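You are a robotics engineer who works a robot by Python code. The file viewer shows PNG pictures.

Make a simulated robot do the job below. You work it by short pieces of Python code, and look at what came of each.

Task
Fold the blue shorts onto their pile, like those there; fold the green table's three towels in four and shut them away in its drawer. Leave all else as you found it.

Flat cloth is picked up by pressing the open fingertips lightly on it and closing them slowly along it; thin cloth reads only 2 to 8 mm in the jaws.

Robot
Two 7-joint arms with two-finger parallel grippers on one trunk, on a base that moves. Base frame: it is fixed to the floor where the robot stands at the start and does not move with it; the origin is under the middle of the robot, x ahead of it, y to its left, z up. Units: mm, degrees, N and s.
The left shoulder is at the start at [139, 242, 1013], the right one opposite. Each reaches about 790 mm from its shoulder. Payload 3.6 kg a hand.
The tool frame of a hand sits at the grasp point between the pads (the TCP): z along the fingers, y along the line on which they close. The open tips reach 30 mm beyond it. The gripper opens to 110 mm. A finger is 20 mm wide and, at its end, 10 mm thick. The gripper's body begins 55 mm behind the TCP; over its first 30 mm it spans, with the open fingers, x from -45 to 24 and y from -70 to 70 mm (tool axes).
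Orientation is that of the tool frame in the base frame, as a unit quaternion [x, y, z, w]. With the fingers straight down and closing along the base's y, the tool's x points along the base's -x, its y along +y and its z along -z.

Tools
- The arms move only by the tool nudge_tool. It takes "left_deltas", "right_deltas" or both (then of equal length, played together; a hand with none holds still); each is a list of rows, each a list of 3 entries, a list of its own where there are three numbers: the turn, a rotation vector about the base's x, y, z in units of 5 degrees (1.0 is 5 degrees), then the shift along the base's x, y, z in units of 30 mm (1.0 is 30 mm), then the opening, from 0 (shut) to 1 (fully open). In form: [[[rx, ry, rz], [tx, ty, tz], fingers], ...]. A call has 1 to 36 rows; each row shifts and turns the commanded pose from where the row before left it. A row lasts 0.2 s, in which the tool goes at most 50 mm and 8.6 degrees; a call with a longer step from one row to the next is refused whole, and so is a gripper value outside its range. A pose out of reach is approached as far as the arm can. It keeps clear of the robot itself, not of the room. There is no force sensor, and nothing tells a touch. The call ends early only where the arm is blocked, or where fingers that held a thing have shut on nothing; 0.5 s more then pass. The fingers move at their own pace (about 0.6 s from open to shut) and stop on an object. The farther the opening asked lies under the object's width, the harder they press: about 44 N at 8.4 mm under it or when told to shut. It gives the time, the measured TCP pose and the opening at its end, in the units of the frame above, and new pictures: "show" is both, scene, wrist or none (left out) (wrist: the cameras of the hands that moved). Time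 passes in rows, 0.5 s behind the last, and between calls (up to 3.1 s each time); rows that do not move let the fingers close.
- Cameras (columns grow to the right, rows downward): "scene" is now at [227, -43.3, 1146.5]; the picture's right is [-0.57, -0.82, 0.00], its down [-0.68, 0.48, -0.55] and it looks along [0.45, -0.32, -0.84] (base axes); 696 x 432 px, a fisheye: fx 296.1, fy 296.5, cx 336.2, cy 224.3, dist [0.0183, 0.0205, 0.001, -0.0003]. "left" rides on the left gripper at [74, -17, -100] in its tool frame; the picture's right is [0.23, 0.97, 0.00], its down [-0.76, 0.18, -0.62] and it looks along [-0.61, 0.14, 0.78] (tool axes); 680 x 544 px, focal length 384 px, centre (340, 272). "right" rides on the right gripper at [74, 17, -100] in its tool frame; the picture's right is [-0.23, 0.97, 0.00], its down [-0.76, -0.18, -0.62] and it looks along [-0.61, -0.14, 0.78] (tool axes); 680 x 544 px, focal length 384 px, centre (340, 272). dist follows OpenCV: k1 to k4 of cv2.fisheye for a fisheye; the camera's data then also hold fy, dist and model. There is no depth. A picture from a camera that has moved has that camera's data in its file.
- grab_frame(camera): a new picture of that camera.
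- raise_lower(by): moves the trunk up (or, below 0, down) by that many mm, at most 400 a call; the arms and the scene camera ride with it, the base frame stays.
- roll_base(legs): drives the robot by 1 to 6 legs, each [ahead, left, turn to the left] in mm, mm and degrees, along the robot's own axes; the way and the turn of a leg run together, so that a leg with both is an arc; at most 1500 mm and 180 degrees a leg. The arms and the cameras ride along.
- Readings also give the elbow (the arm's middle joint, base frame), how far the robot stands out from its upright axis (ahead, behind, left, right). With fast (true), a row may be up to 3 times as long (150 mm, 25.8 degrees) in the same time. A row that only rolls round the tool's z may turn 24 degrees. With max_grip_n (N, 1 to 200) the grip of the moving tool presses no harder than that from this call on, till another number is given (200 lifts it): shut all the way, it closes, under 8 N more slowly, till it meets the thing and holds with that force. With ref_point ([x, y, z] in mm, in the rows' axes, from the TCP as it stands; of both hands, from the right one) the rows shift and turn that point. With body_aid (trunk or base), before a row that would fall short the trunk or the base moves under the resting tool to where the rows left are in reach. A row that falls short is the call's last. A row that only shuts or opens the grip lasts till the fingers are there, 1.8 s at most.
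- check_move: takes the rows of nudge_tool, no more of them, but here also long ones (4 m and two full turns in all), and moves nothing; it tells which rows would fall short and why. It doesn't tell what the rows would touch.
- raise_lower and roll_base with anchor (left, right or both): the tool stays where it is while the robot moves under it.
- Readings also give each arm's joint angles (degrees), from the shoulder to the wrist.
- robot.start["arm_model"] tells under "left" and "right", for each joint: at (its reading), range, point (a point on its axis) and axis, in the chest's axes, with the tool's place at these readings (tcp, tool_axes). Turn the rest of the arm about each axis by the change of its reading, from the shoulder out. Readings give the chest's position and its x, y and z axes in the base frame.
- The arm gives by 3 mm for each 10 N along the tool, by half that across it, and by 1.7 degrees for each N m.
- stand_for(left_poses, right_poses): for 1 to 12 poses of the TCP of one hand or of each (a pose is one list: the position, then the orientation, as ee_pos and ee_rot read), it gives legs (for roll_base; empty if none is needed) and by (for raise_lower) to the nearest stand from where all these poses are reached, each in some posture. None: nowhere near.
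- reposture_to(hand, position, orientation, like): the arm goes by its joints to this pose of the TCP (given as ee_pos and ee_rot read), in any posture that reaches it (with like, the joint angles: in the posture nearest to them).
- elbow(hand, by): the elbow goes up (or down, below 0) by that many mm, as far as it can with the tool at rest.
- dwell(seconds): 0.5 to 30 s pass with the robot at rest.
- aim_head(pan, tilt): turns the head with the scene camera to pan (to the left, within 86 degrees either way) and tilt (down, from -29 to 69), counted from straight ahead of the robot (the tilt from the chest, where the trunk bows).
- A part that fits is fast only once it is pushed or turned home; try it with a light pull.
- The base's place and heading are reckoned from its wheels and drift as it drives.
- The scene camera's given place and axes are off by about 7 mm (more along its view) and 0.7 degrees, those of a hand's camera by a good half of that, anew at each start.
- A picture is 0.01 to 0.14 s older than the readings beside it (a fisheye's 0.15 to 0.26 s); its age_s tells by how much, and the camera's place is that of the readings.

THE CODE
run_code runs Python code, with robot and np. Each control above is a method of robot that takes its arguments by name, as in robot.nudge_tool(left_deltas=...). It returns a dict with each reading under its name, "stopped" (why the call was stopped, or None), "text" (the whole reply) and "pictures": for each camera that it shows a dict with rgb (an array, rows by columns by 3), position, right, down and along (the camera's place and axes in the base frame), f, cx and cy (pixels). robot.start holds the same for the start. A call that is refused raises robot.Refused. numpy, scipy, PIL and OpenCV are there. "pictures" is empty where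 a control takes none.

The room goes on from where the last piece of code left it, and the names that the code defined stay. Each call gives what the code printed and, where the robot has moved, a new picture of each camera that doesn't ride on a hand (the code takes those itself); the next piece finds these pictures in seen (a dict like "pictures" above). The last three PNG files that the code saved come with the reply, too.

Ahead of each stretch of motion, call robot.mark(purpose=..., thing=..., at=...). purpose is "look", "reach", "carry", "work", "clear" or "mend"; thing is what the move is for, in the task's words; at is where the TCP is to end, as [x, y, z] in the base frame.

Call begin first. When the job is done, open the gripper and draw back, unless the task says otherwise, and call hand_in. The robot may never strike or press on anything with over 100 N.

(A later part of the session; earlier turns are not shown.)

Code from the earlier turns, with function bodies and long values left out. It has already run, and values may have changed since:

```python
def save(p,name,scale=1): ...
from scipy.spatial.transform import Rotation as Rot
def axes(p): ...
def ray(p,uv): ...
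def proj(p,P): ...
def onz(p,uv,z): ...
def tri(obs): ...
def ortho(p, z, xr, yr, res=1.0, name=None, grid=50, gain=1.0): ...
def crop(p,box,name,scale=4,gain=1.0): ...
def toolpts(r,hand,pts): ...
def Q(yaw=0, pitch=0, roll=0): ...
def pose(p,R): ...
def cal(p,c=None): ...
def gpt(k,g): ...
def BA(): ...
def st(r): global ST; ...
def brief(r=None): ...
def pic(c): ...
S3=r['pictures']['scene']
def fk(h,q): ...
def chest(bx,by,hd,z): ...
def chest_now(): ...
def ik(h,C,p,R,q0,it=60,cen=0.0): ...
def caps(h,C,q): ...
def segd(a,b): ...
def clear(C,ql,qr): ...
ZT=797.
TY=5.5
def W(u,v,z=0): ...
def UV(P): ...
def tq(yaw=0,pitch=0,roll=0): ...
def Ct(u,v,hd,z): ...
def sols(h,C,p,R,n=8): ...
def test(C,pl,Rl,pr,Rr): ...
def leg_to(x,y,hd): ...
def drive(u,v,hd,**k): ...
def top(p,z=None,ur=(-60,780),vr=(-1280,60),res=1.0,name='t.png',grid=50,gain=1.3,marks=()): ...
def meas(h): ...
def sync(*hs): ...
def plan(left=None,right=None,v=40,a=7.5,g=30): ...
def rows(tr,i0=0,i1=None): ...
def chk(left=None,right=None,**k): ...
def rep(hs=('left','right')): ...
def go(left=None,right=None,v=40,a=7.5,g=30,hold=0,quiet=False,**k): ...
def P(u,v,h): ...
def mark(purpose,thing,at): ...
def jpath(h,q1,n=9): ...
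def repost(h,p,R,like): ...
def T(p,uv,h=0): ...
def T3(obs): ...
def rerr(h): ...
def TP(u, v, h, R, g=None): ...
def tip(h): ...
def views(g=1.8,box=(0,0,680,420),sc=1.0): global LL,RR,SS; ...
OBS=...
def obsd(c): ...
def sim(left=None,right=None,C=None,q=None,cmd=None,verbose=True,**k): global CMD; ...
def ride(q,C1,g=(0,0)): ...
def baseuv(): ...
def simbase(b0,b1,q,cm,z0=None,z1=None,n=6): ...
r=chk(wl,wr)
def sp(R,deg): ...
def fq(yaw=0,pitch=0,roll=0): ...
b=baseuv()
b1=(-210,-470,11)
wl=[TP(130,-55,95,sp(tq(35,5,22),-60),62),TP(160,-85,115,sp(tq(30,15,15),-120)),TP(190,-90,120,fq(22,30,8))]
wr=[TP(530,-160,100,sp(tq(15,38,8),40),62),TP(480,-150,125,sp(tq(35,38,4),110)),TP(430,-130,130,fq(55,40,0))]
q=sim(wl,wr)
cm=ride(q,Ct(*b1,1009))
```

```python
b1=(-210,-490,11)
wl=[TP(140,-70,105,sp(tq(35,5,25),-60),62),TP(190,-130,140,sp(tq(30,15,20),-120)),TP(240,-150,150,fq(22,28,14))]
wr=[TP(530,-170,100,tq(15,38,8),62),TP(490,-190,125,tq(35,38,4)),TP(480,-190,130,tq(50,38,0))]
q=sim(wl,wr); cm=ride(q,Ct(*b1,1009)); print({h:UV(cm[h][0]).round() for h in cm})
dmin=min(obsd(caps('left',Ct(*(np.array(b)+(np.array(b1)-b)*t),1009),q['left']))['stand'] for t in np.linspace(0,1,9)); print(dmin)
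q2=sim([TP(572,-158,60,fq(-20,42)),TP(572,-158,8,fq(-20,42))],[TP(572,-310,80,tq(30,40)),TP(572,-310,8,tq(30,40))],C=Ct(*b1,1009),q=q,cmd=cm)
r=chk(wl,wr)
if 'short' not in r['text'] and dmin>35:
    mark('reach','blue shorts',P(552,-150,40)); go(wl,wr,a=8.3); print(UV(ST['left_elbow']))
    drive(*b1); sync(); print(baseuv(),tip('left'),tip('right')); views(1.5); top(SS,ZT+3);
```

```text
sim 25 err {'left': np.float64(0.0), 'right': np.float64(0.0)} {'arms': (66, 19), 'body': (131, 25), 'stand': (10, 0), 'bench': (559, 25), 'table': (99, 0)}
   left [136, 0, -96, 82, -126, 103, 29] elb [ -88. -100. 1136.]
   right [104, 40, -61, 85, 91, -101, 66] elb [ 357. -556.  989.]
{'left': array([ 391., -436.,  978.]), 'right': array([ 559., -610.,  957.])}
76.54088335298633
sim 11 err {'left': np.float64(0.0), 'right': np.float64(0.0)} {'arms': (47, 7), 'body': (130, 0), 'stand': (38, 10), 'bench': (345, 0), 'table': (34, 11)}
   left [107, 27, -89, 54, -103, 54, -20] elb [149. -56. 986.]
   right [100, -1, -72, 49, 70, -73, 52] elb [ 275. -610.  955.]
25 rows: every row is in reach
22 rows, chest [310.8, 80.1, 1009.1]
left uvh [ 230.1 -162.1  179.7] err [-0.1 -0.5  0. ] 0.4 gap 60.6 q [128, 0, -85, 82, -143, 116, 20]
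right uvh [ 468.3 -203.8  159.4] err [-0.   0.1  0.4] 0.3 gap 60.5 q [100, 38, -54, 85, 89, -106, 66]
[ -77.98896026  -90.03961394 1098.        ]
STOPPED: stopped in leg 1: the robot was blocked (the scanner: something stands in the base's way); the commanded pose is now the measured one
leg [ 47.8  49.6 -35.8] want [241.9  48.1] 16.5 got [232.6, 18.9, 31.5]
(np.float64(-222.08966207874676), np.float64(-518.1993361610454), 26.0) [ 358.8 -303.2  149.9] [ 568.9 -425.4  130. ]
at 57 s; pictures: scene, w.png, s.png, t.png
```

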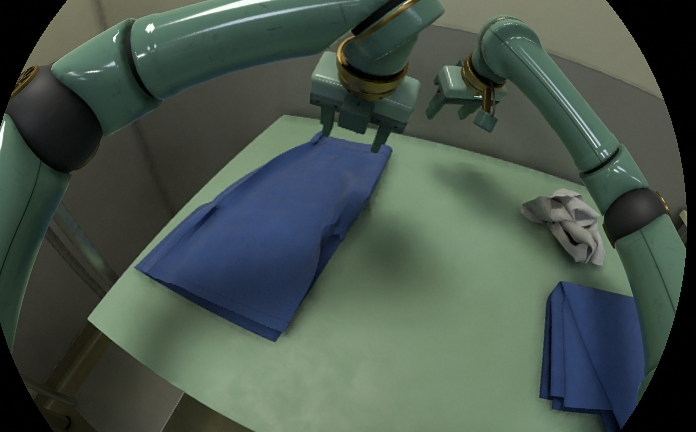

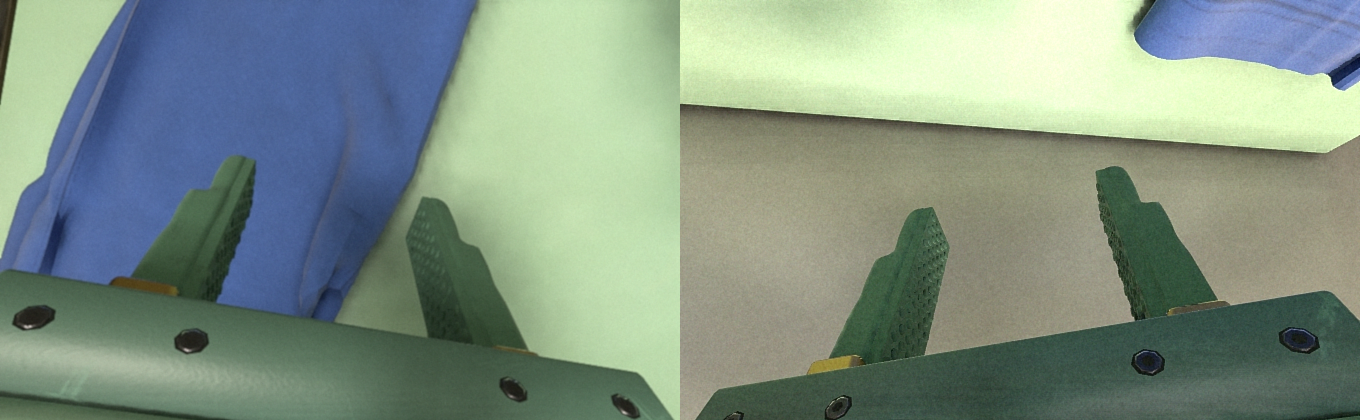

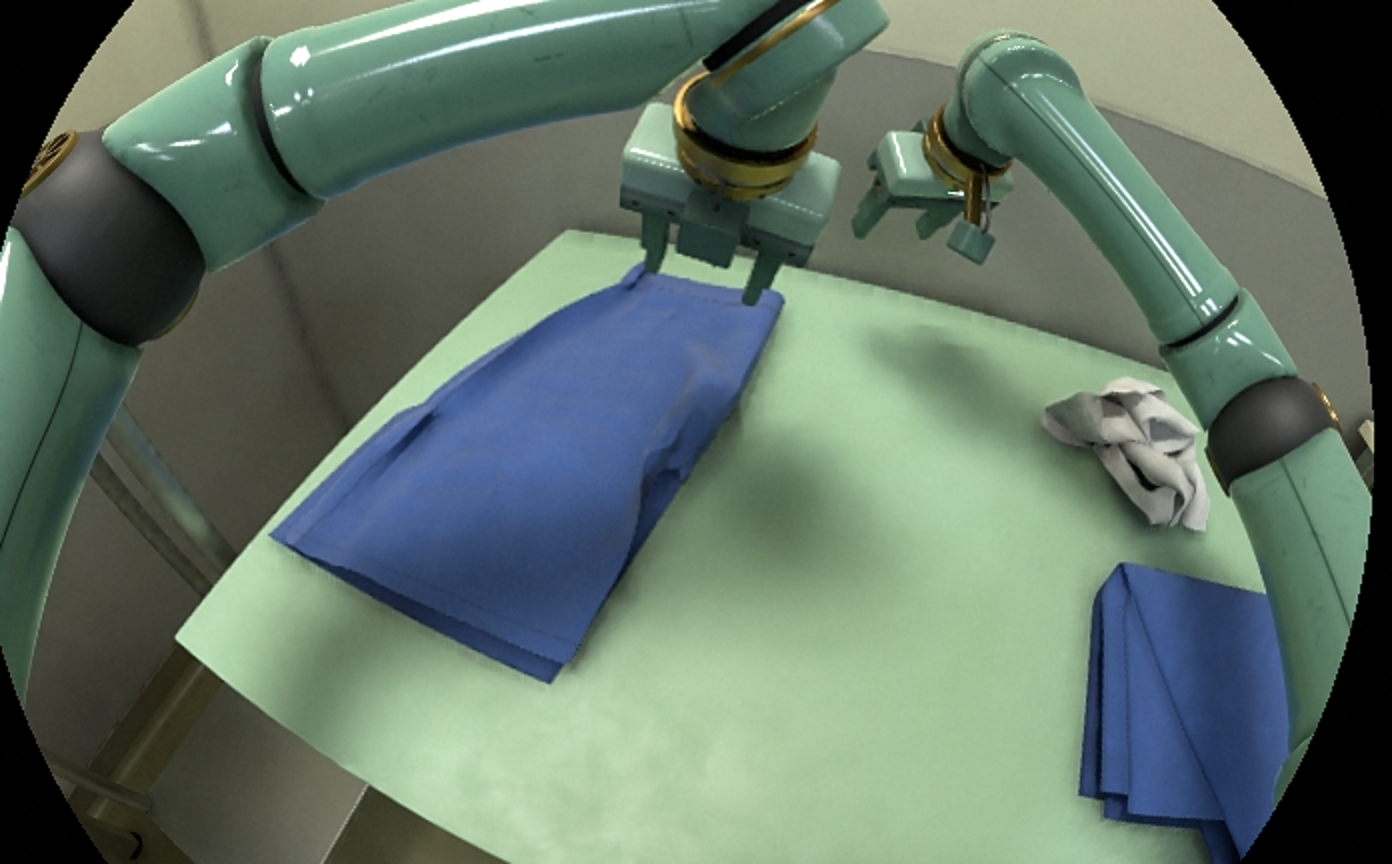

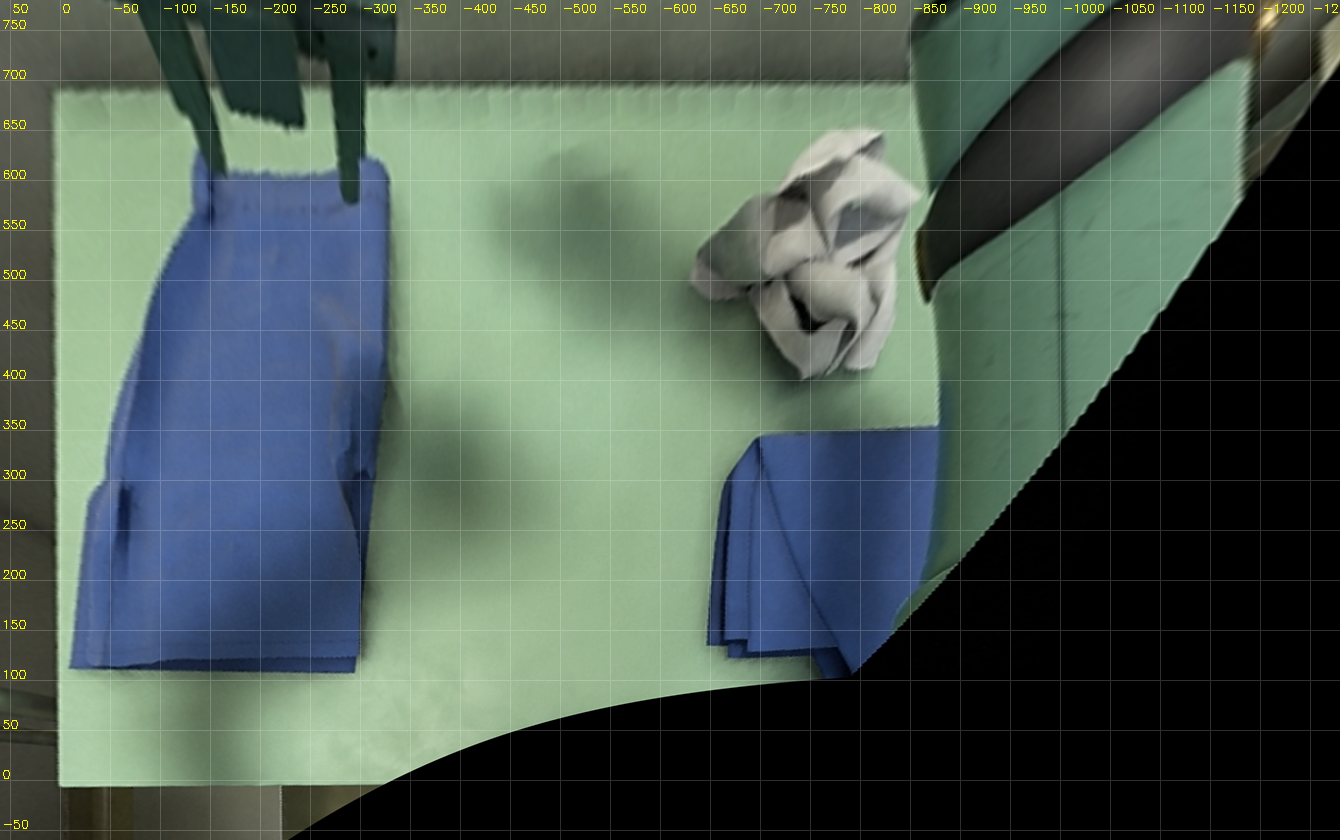

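```python
print(ST['stands out']); SA=SS
mark('look','what stands in the way of the base',ST['left_ee_pos'])
r=st(robot.aim_head(pan=86,tilt=35)); SB=r['pictures']['scene']; crop(SB,(0,0,696,432),'s.png',2,1.6)
```

```text
[760.0, 300.0, 300.0, 490.0]
at 59 s; pictures: scene, s.png
```

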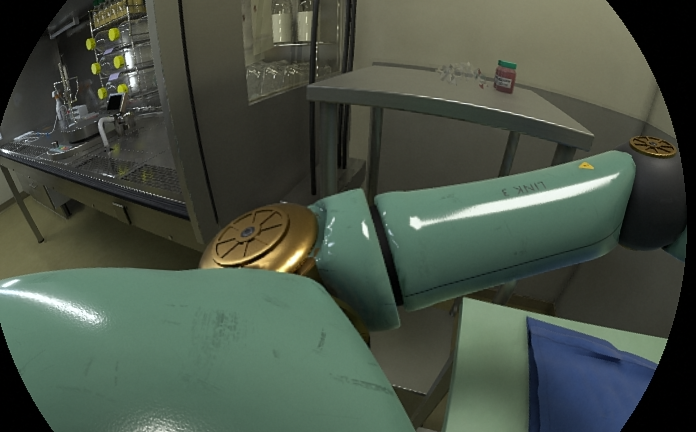

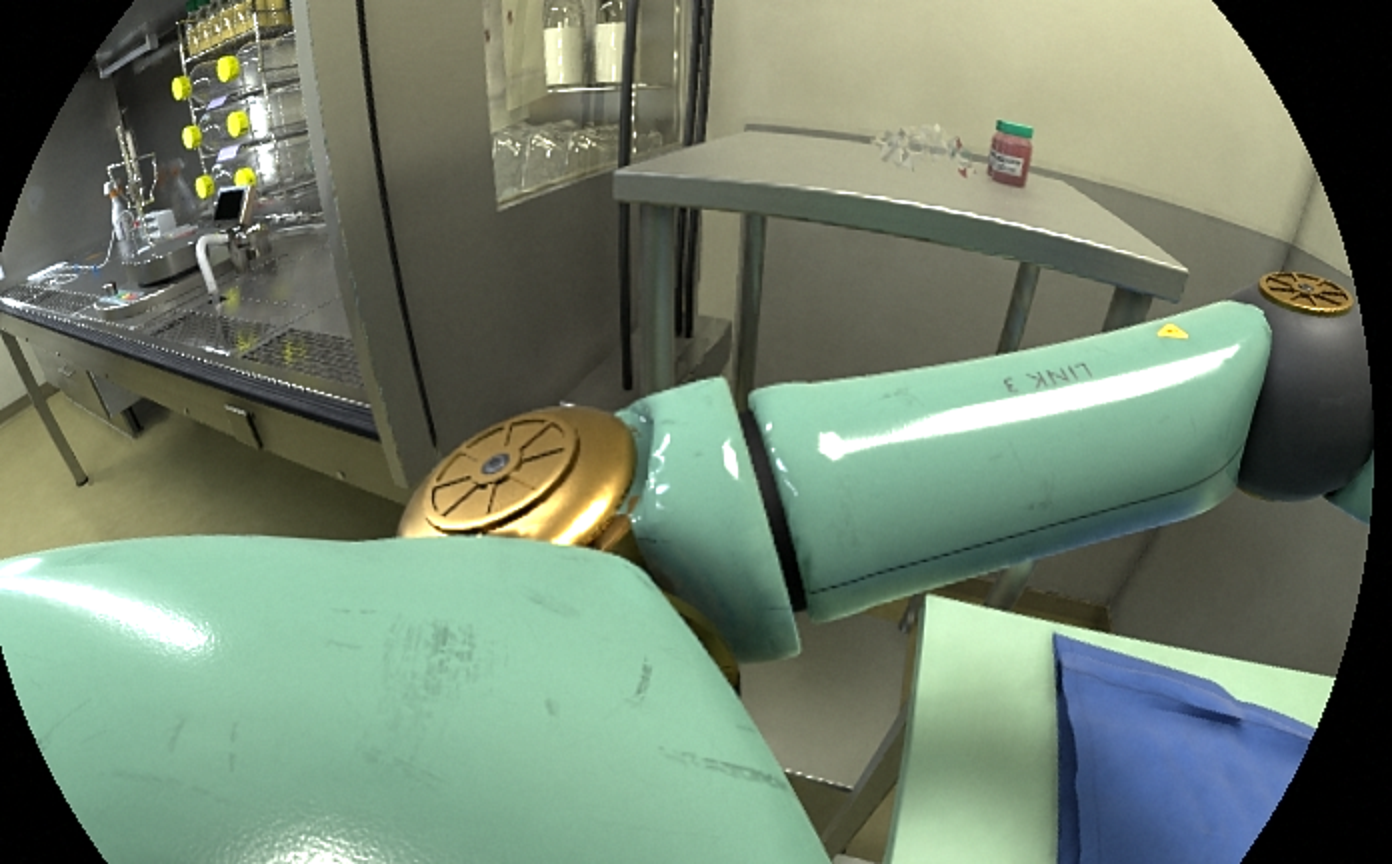

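```python
print(T(SB,[(41,242),(425,428)],-ZT))
for z in (600,700,800,900): print(z,T(SB,[(200,242),(190,215),(0,153),(100,188),(218,222)],z-ZT).tolist())
print(T(SB,[(425,428)],250-ZT))
print(T3([(SB,(307,86)),(S3,(227,81))]))
for ly,lp in ((-20,48),(-10,52),(0,55)):
    wl=[TP(565,-158,60,fq(ly,lp)),TP(565,-158,8,fq(ly,lp))];wr=[TP(572,-310,80,tq(35,38)),TP(572,-310,8,tq(35,38))]
    sim(wl,wr); chk(wl,wr)
```

```text
[[-2969.8   -52.9]
 [  110.8    44.8]]
600 [[-762.5, 117.2], [-919.3, 224.6], [-4906.5, 211.3], [-1655.8, 212.7], [-779.2, 231.9]]
700 [[-645.8, 32.4], [-775.2, 121.1], [-4064.5, 110.1], [-1382.8, 111.3], [-659.6, 127.1]]
800 [[-529.1, -52.3], [-631.0, 17.6], [-3222.5, 8.9], [-1109.7, 9.8], [-540.0, 22.3]]
900 [[-412.5, -137.0], [-486.9, -85.9], [-2380.4, -92.3], [-836.7, -91.6], [-420.4, -82.5]]
[[ 66.7 -43.1]]
(array([-292.5,   17.5,  308. ]), [1.5, 1.5])
sim 10 err {'left': np.float64(24.7), 'right': np.float64(0.0)} {'arms': (48, 5), 'body': (139, 0), 'stand': (84, 3), 'bench': (458, 0), 'table': (28, 10)}
   left [105, -11, -80, 6, -84, 53, -57] elb [ 112. -183.  977.]
   right [93, 23, -61, 69, 72, -84, 55] elb [ 318. -632.  928.]
10 rows: left hand would fall short: row 7, 8 (row 7: the arm is stretched; short by 12.0 mm and 2.0 degrees; the last pose is in reach with the trunk moved by -50.0 mm; with body_aid the robot looks for a place from which the rows are in reach)
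sim 9 err {'left': np.float64(0.3), 'right': np.float64(0.0)} {'arms': (41, 5), 'body': (139, 0), 'stand': (85, 4), 'bench': (458, 0), 'table': (33, 9)}
   left [103, -9, -75, 14, -101, 43, -34] elb [ 109. -173.  972.]
   right [93, 23, -61, 69, 72, -84, 55] elb [ 317. -632.  927.]
9 rows: every row is in reach
sim 9 err {'left': np.float64(0.0), 'right': np.float64(0.0)} {'arms': (34, 5), 'body': (139, 0), 'stand': (88, 3), 'bench': (458, 0), 'table': (28, 9)}
   left [104, -1, -90, 35, -120, 36, 11] elb [  98. -134.  967.]
   right [93, 23, -61, 69, 72, -84, 55] elb [ 317. -632.  927.]
9 rows: every row is in reach
at 59 s; pictures: scene
```

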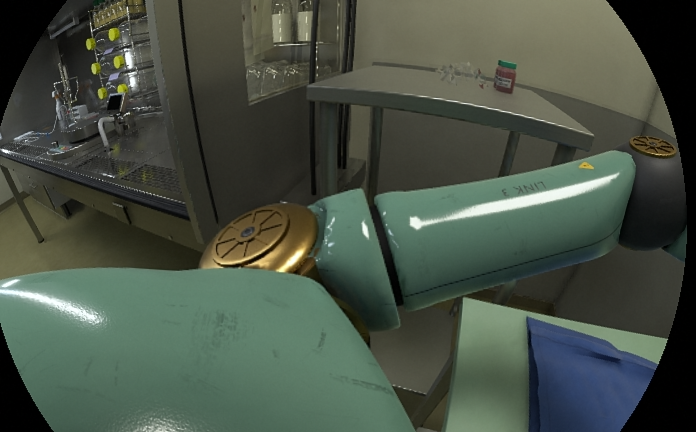

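```python
OBS['cab']=([-3000,-70,0],[-500,800,2200])
wl=[TP(560,-158,50,fq(-6,53),62)];wr=[TP(568,-312,55,tq(35,38),62)]
mark('reach','blue shorts',wl[0][0]); st(robot.aim_head(pan=-10,tilt=40))
go(wl,wr,v=35); views(1.5); top(LL,ZT+10,(450,700),(-350,-50),0.4,'t.png',gain=1.8);top(RR,ZT+10,(450,700),(-450,-150),0.4,'t2.png',gain=1.8);
```

```text
8 rows, chest [342.7, 85.9, 1008.7]
left uvh [ 535.9 -156.1   75.9] err [-0.7 -0.5  0.6] 0.4 gap 60.6 q [102, -1, -68, 36, -128, 50, -11]
right uvh [ 553.4 -322.7   83.8] err [ 0.3 -0.3 -0.2] 0.2 gap 60.5 q [96, 22, -57, 70, 76, -92, 57]
at 63 s; pictures: scene, s.png, t.png, t2.png
```

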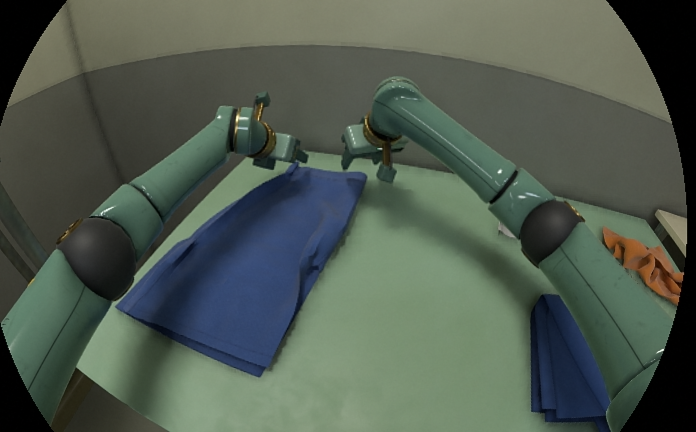

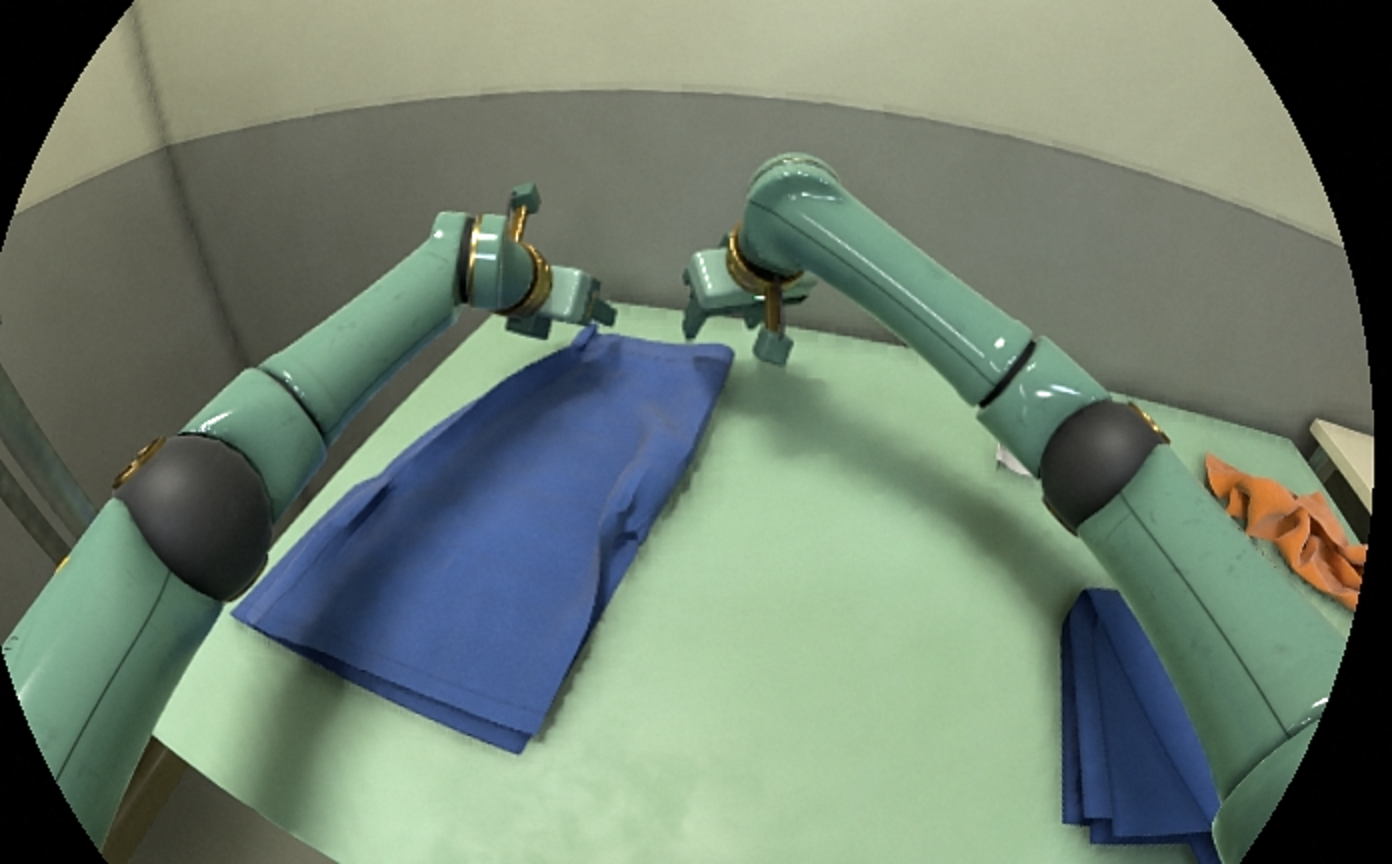

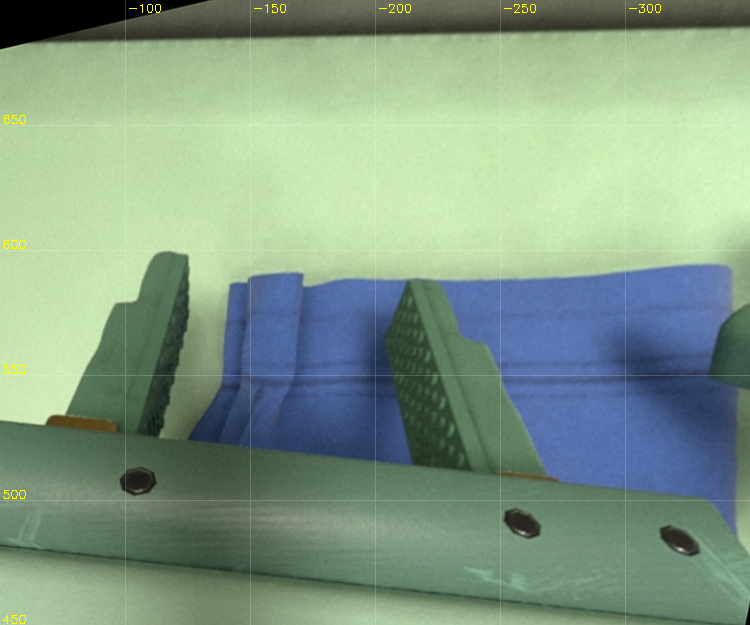

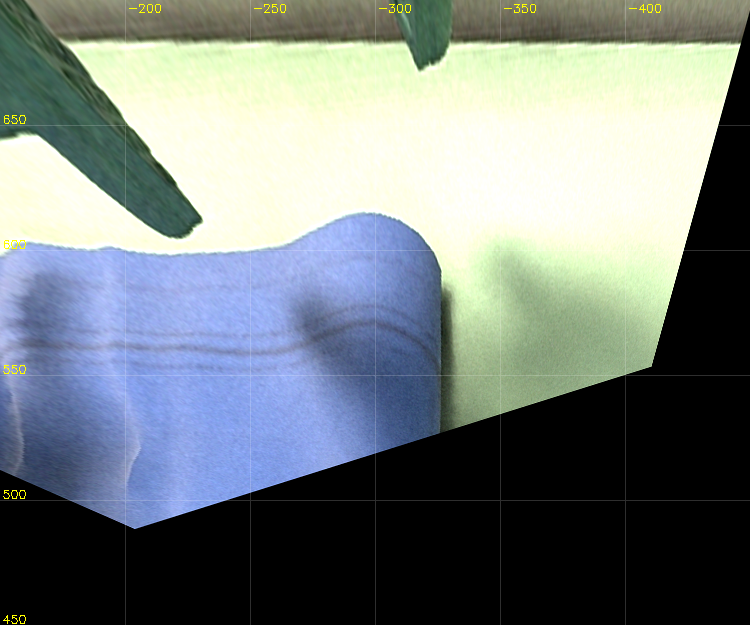

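```python
def hq(yaw=0,pitch=0,roll=0,flip=False):
    R=Rot.from_euler('z',yaw+TY,degrees=True)*Rot.from_euler('x',roll,degrees=True)*Rot.from_euler('y',-pitch,degrees=True)*Rot.from_quat([0,1,0,0])
    return sp(R,180) if flip else R
wl=[TP(570,-162,22,hq(-6,53,-4.5,1),58),TP(570,-162,6,hq(-6,53,-4.5,1))];wr=[TP(566,-308,25,hq(35,38,4.5),62),TP(566,-308,5.5,hq(35,38,4.5))]
r=chk(wl,wr)
if 'short' not in r['text']:
    mark('reach','blue shorts',wl[-1][0]); go(wl,wr,v=[16,8]); print(tip('left'),tip('right'),rerr('left'),rerr('right')); views(1.5)
```

```text
2 rows: every row is in reach
5 rows, chest [341.1, 85.6, 1010.2]
left uvh [ 544.7 -159.    32.4] err [-2.1 -0.9  1.2] 0.3 gap 57.4 q [101, -11, -56, 13, -120, 43, -28]
right uvh [ 551.7 -320.4   37.4] err [-0.4 -0.4  3. ] 0.6 gap 60.5 q [90, 23, -57, 70, 72, -83, 55]
[ 568.  -162.8    7.3] [ 565.8 -308.4    8.6] [-0.02 -0.14  0.31] [ 0.23 -0.49 -0.13]
at 64 s; pictures: scene, w.png, s.png
```

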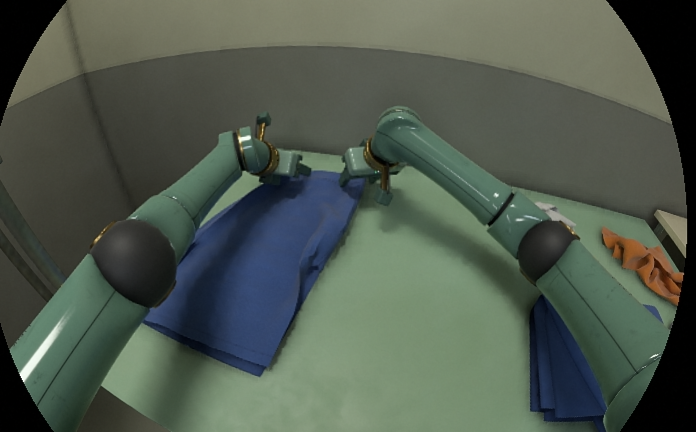

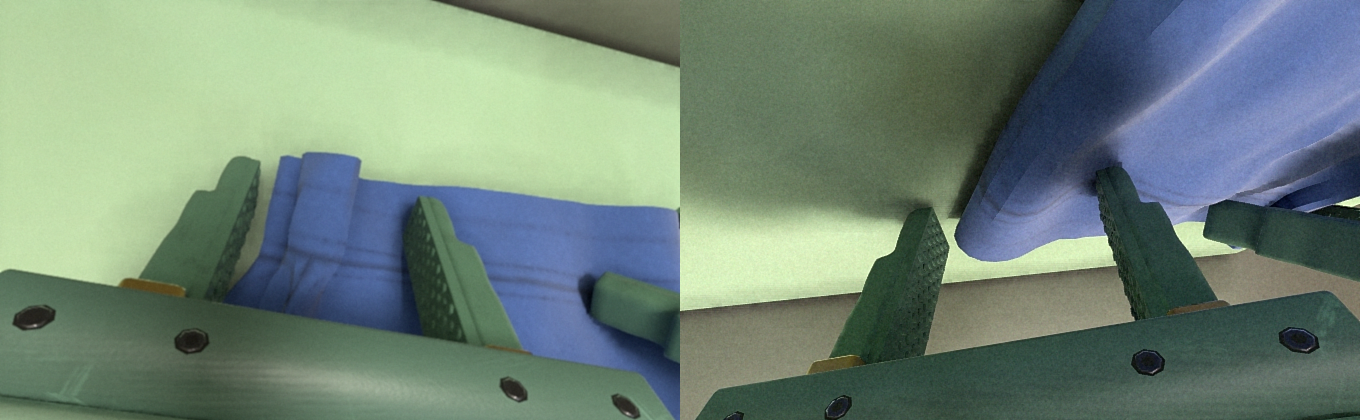

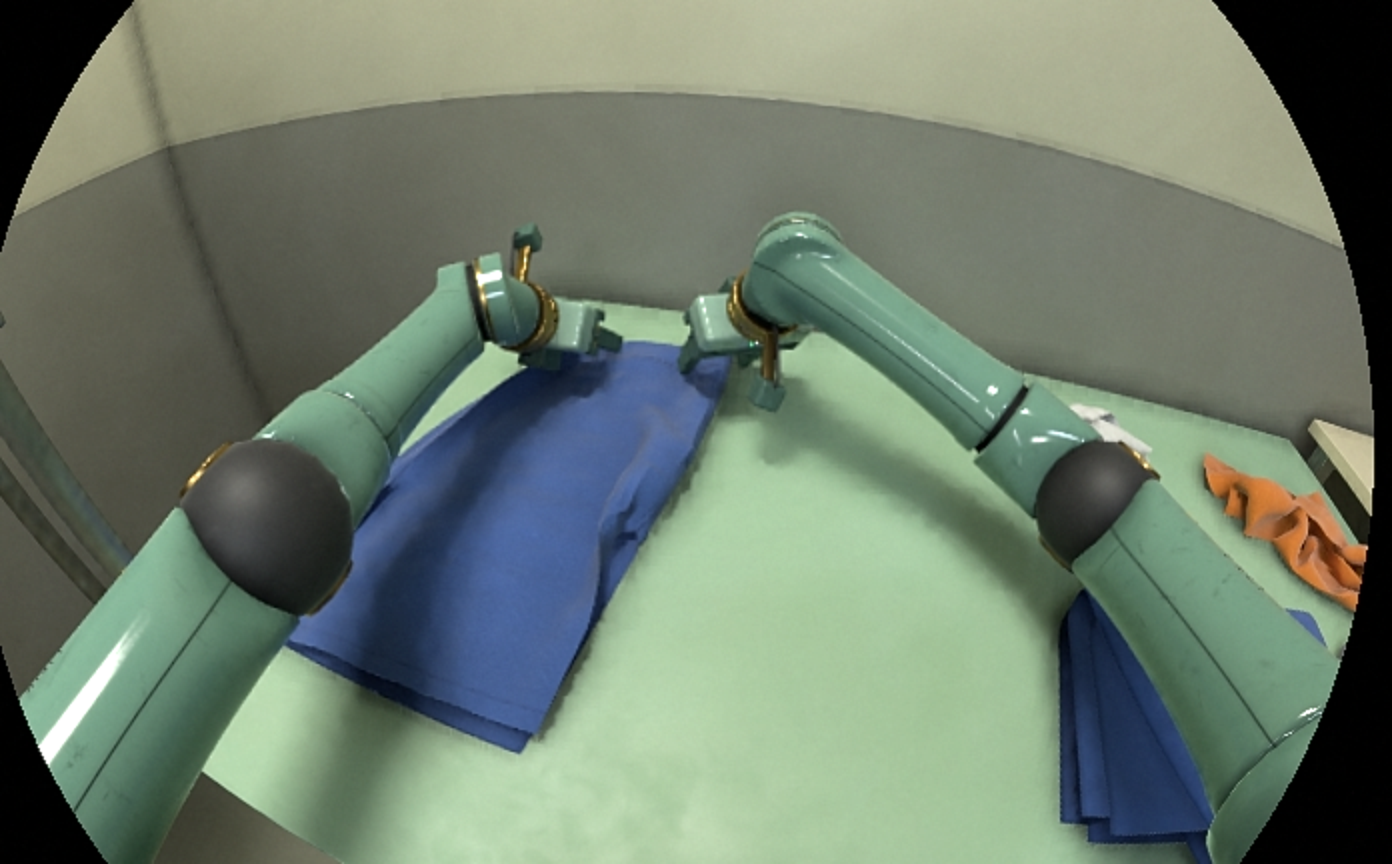

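```python
wl=[TP(568,-163,4,hq(-6,53,-6,1),52),TP(567,-178,4,hq(-6,53,-6,1),10),(None,None,0)];wr=[TP(566,-307,5,hq(35,38,6),56),TP(558,-294,5,hq(35,38,6),10),(None,None,0)]
mark('work','blue shorts',wl[1][0]); go(wl,wr,g=7.5,hold=1); print(tip('left'),tip('right'),rerr('left'),rerr('right')); views(1.5)
```

```text
10 rows, chest [340.9, 85.4, 1009.2]
left uvh [ 543.3 -174.8   35.1] err [-0.4 -1.1  6. ] 0.3 gap 6.4 q [100, -8, -64, 23, -119, 44, -19]
right uvh [ 543.4 -306.7   38.9] err [-1.1 -0.3  5. ] 0.5 gap 7.2 q [90, 22, -56, 70, 72, -84, 57]
[ 566.6 -179.1   10. ] [ 557.1 -294.3   10.1] [ 0.13 -0.23 -0.1 ] [ 0.18 -0.43 -0.23]
at 72 s; pictures: scene, w.png, s.png
```

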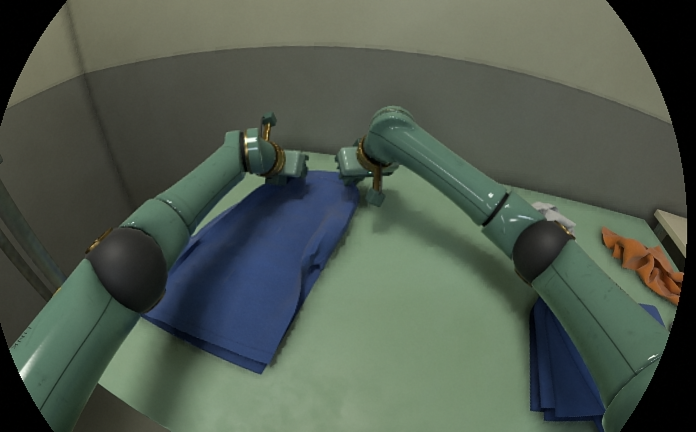

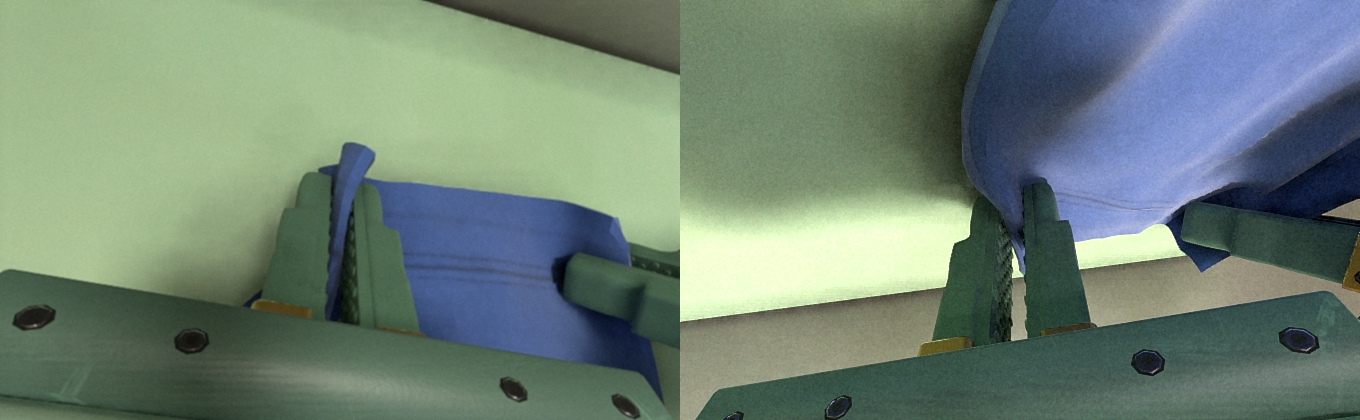

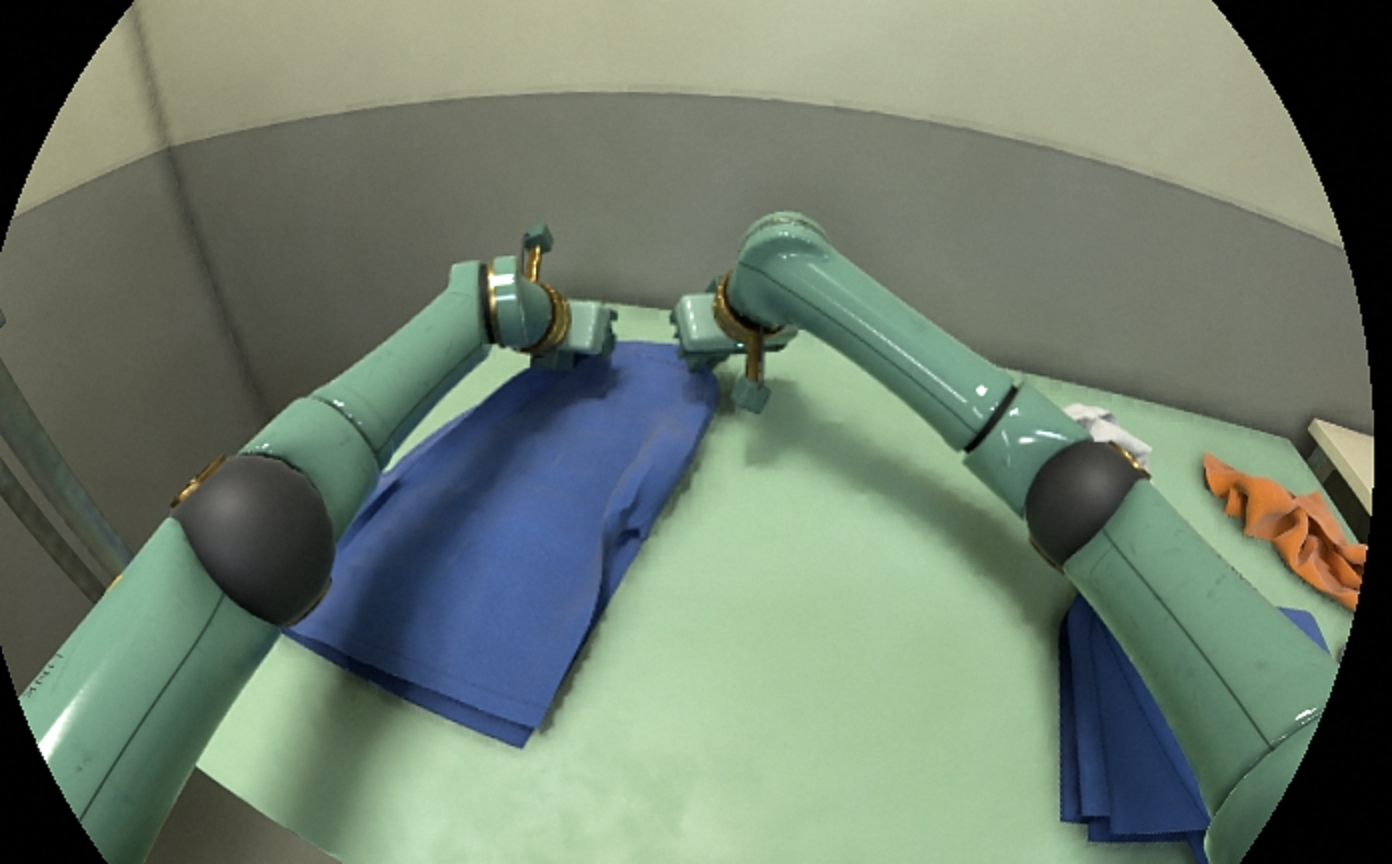

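```python
wl=[TP(548,-180,60,hq(-12,52,0,1))];wr=[TP(541,-293,60,hq(40,38,0))]
mark('carry','blue shorts',wl[0][0]); go(wl,wr,v=18); views(1.5); crop(SS,(220,100,420,260),'c.png',5,1.8)
```

```text
4 rows, chest [342.4, 86.2, 1009.1]
left uvh [ 525.3 -175.5   86.3] err [ 0.  -0.3  0.7] 0.3 gap 6.2 q [103, 2, -70, 41, -123, 53, -15]
right uvh [ 527.  -304.4   89.5] err [-0.   0.3  0.5] 0.2 gap 6.9 q [95, 22, -57, 75, 77, -93, 56]
at 73 s; pictures: scene, w.png, s.png, c.png
```

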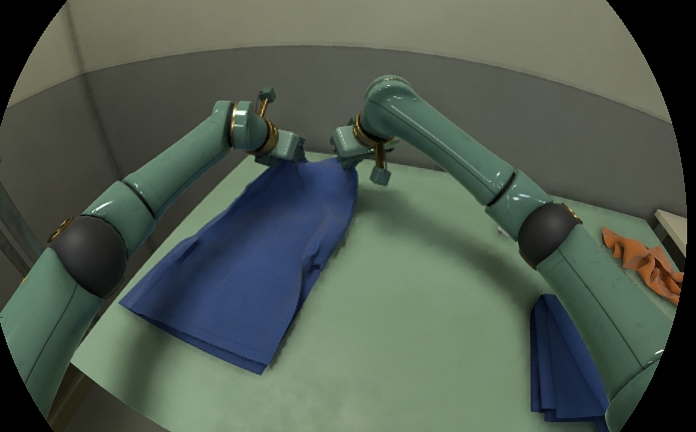

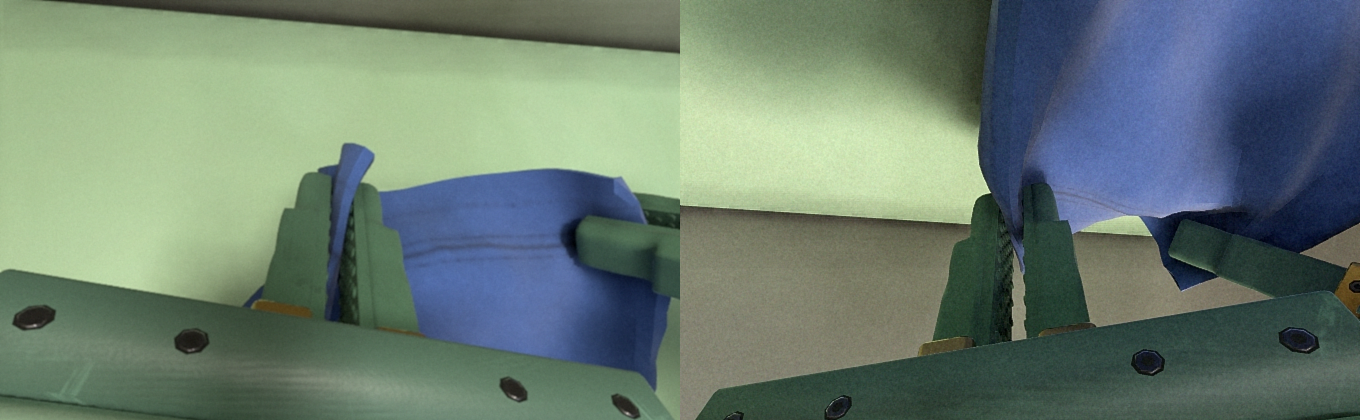

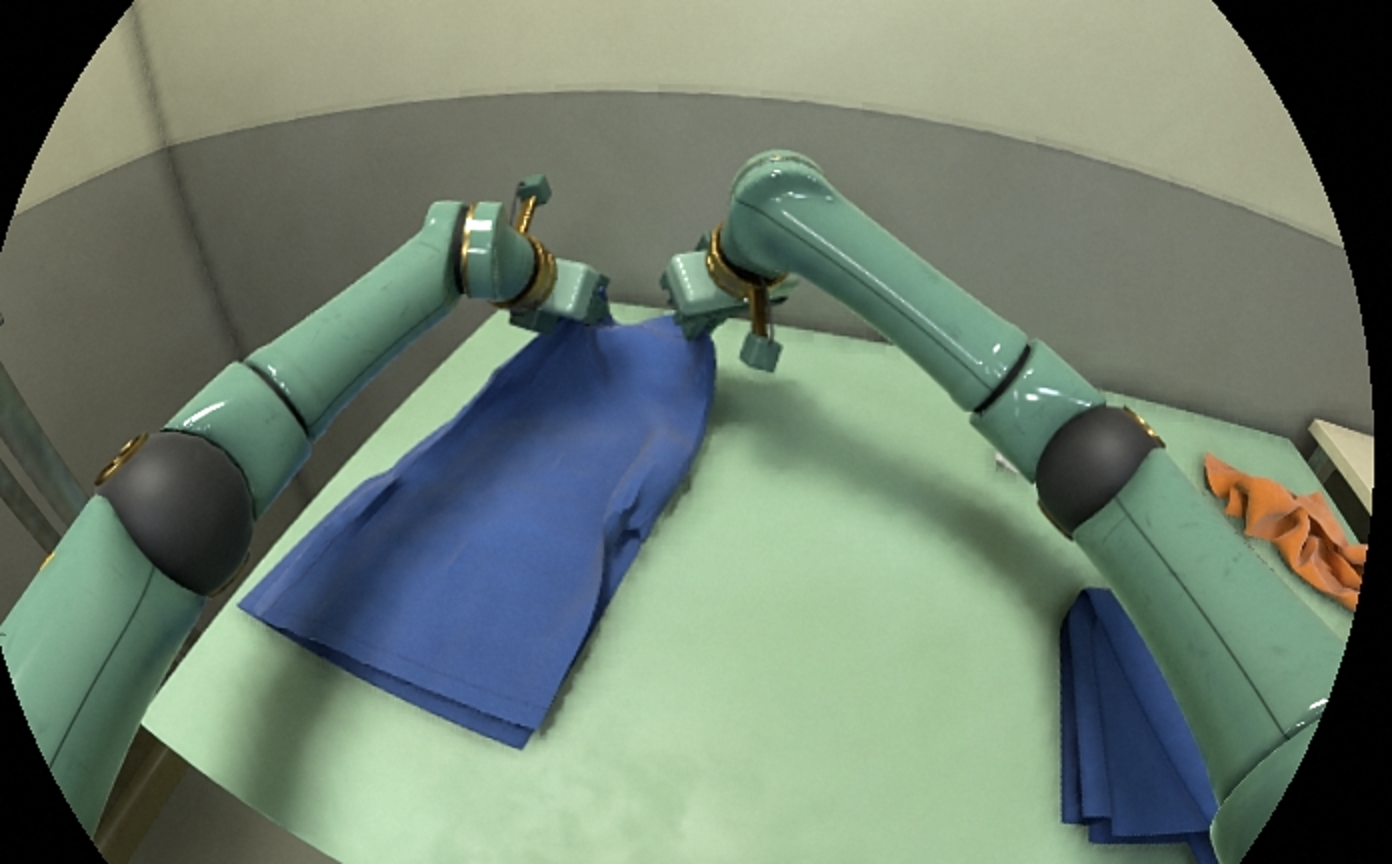

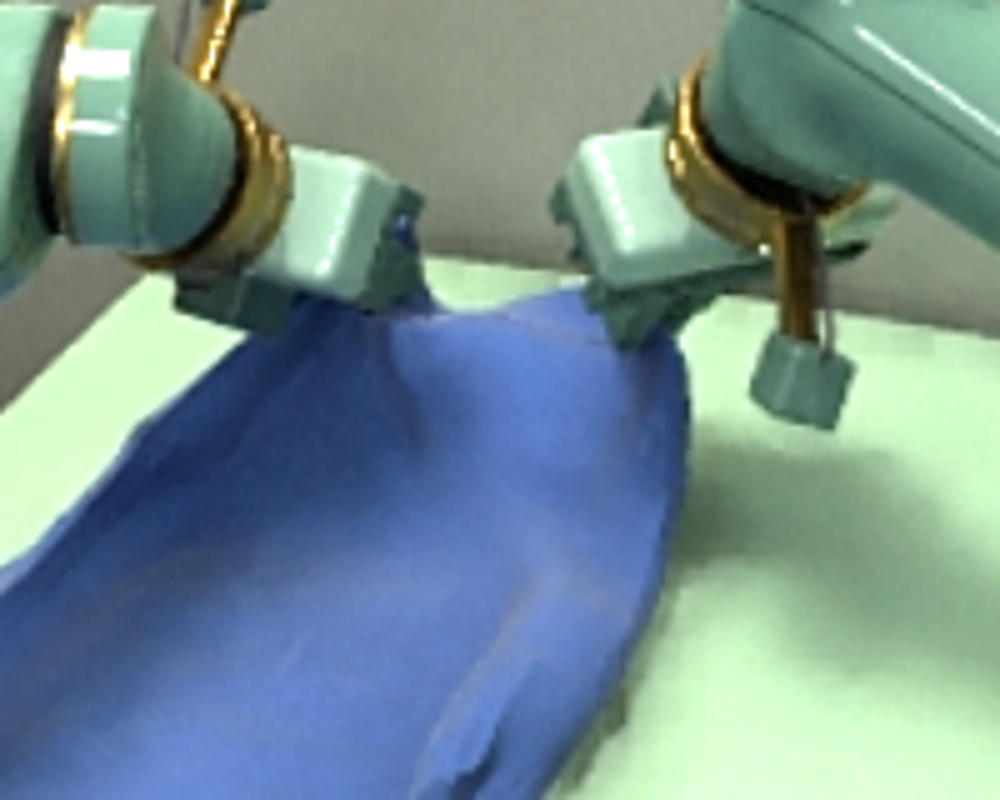

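```python
sync()
wl=[TP(470,-190,180,hq(-40,46,0,1)),TP(370,-230,310,hq(-72,42,0,1))];wr=[TP(466,-302,180,hq(60,40,0)),TP(368,-342,310,hq(80,42,0))]
sim(wl,wr); r=chk(wl,wr)
if 'short' not in r['text']:
    mark('carry','blue shorts',wl[-1][0]+[0,0,200]); go(wl,wr,v=30); print(UV(ST['left_elbow']))
    st(robot.raise_lower(by=200)); sync(); brief(); views(1.5)
```

```text
sim 9 err {'left': np.float64(2.5), 'right': np.float64(0.0)} {'arms': (21, 0), 'body': (146, 9), 'stand': (56, 4), 'bench': (499, 9), 'table': (85, 0), 'cab': (295, 9)}
   left [137, -4, -85, 11, -91, 130, -113] elb [  73. -161. 1144.]
   right [120, 32, -50, 90, 132, -114, 46] elb [ 321. -687. 1069.]
9 rows: every row is in reach
STOPPED: stopped in row 2 (right hand): the arm was blocked; the commanded pose is now the measured one
time_s: 74.0
left_ee_pos: [940.0, 430.9, 889.5]
left_ee_rot: [0.897, -0.061, 0.436, 0.032]
left_finger_gap: 6.2
left_joint angles: [103.6, 2.8, -69.6, 42.9, -121.7, 54.3, -16.9]
left_elbow: [504.1, 453.8, 975.1]
right_ee_pos: [954.3, 303.0, 893.4]
right_ee_rot: [-0.373, 0.867, 0.133, 0.301]
right_finger_gap: 6.9
right_joint angles: [95.6, 22.3, -56.2, 75.6, 78.4, -93.9, 56.0]
right_elbow: [783.1, -40.0, 941.9]
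left joints allow a turn about the tool's z of: [160.0, -200.0]
right joints allow a turn about the tool's z of: [120.0, -230.0]
trunk travel left (down, up): [-122.0, 641.0]
robot x, y, heading: [232.6, 18.9, 31.5]
stands out: [850.0, 300.0, 310.0, 420.0]
chest position: [342.1, 86.2, 1009.1]
chest axes: [[0.7994, 0.4892, -0.3489], [-0.522, 0.8529, -0.0001], [0.2975, 0.1822, 0.9372]]
head pan, tilt: [-9.9, 40.0]
stopped in row 2 (right hand): the arm was blocked; the commanded pose is now the measured one
left uvh [ 521.5 -175.9   92.5] err [ 157.6   35.3 -245.7] 59.4 gap 6.2 q [104, 3, -70, 43, -122, 54, -17]
right uvh [ 523.5 -304.6   96.4] err [ 158.9   56.9 -241.8] 39.0 gap 6.9 q [96, 22, -56, 76, 78, -94, 56]
Traceback (most recent call last):
  File "code40", line 5, in <module>
    mark('carry','blue shorts',wl[-1][0]+[0,0,200]); go(wl,wr,v=30); print(UV(ST['left_elbow']))
                                                     ~~^^^^^^^^^^^^
  File "code14", line 46, in go
    print(r['text']); rep(tr); sync(*tr); raise RuntimeError('stopped')
                                          ^^^^^^^^^^^^^^^^^^^^^^^^^^^^^
RuntimeError: stopped
at 74 s; pictures: scene
```

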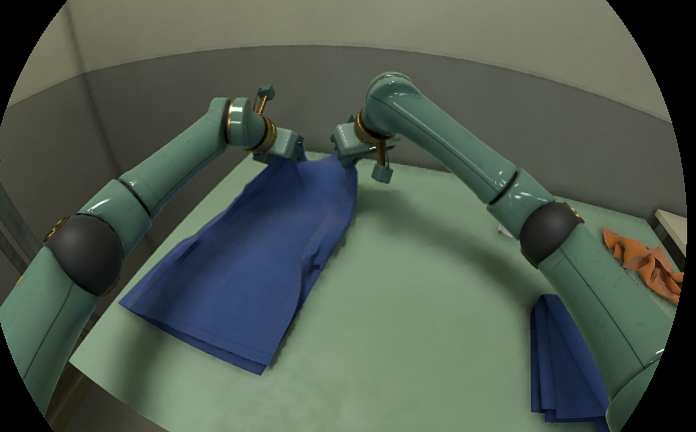

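```python
print(tip('left'),tip('right'))
wl=[TP(520,-186,100,hq(-35,52,0,1))];wr=[TP(516,-294,100,hq(60,44,0))]
sim(wl,wr,v=12,a=4); r=chk(wl,wr)
if 'short' not in r['text']:
    mark('carry','blue shorts',wl[-1][0]); go(wl,wr,v=12,a=4); print(UV(ST['left_elbow'])); views(1.5)
```

```text
[ 544.1 -181.3   66.9] [ 537.2 -292.4   67.5]
sim 6 err {'left': np.float64(0.0), 'right': np.float64(0.0)} {'arms': (24, 0), 'body': (211, 6), 'stand': (79, 3), 'bench': (505, 6), 'table': (88, 6), 'cab': (294, 0)}
   left [109, 2, -68, 30, -96, 67, -61] elb [  92. -115. 1004.]
   right [94, 28, -51, 81, 88, -88, 34] elb [ 322. -661.  940.]
3 rows: every row is in reach
6 rows, chest [342.4, 86.5, 1009.0]
left uvh [ 500.9 -174.   124.7] err [-0.  -1.3 -0.9] 0.4 gap 6.2 q [107, 2, -63, 31, -102, 69, -60]
right uvh [ 506.  -310.8  126.3] err [ 0.3  0.9 -1.5] 0.5 gap 6.9 q [93, 28, -50, 82, 87, -88, 34]
[  91.66199359 -113.30705596  998.        ]
at 76 s; pictures: scene, w.png, s.png
```

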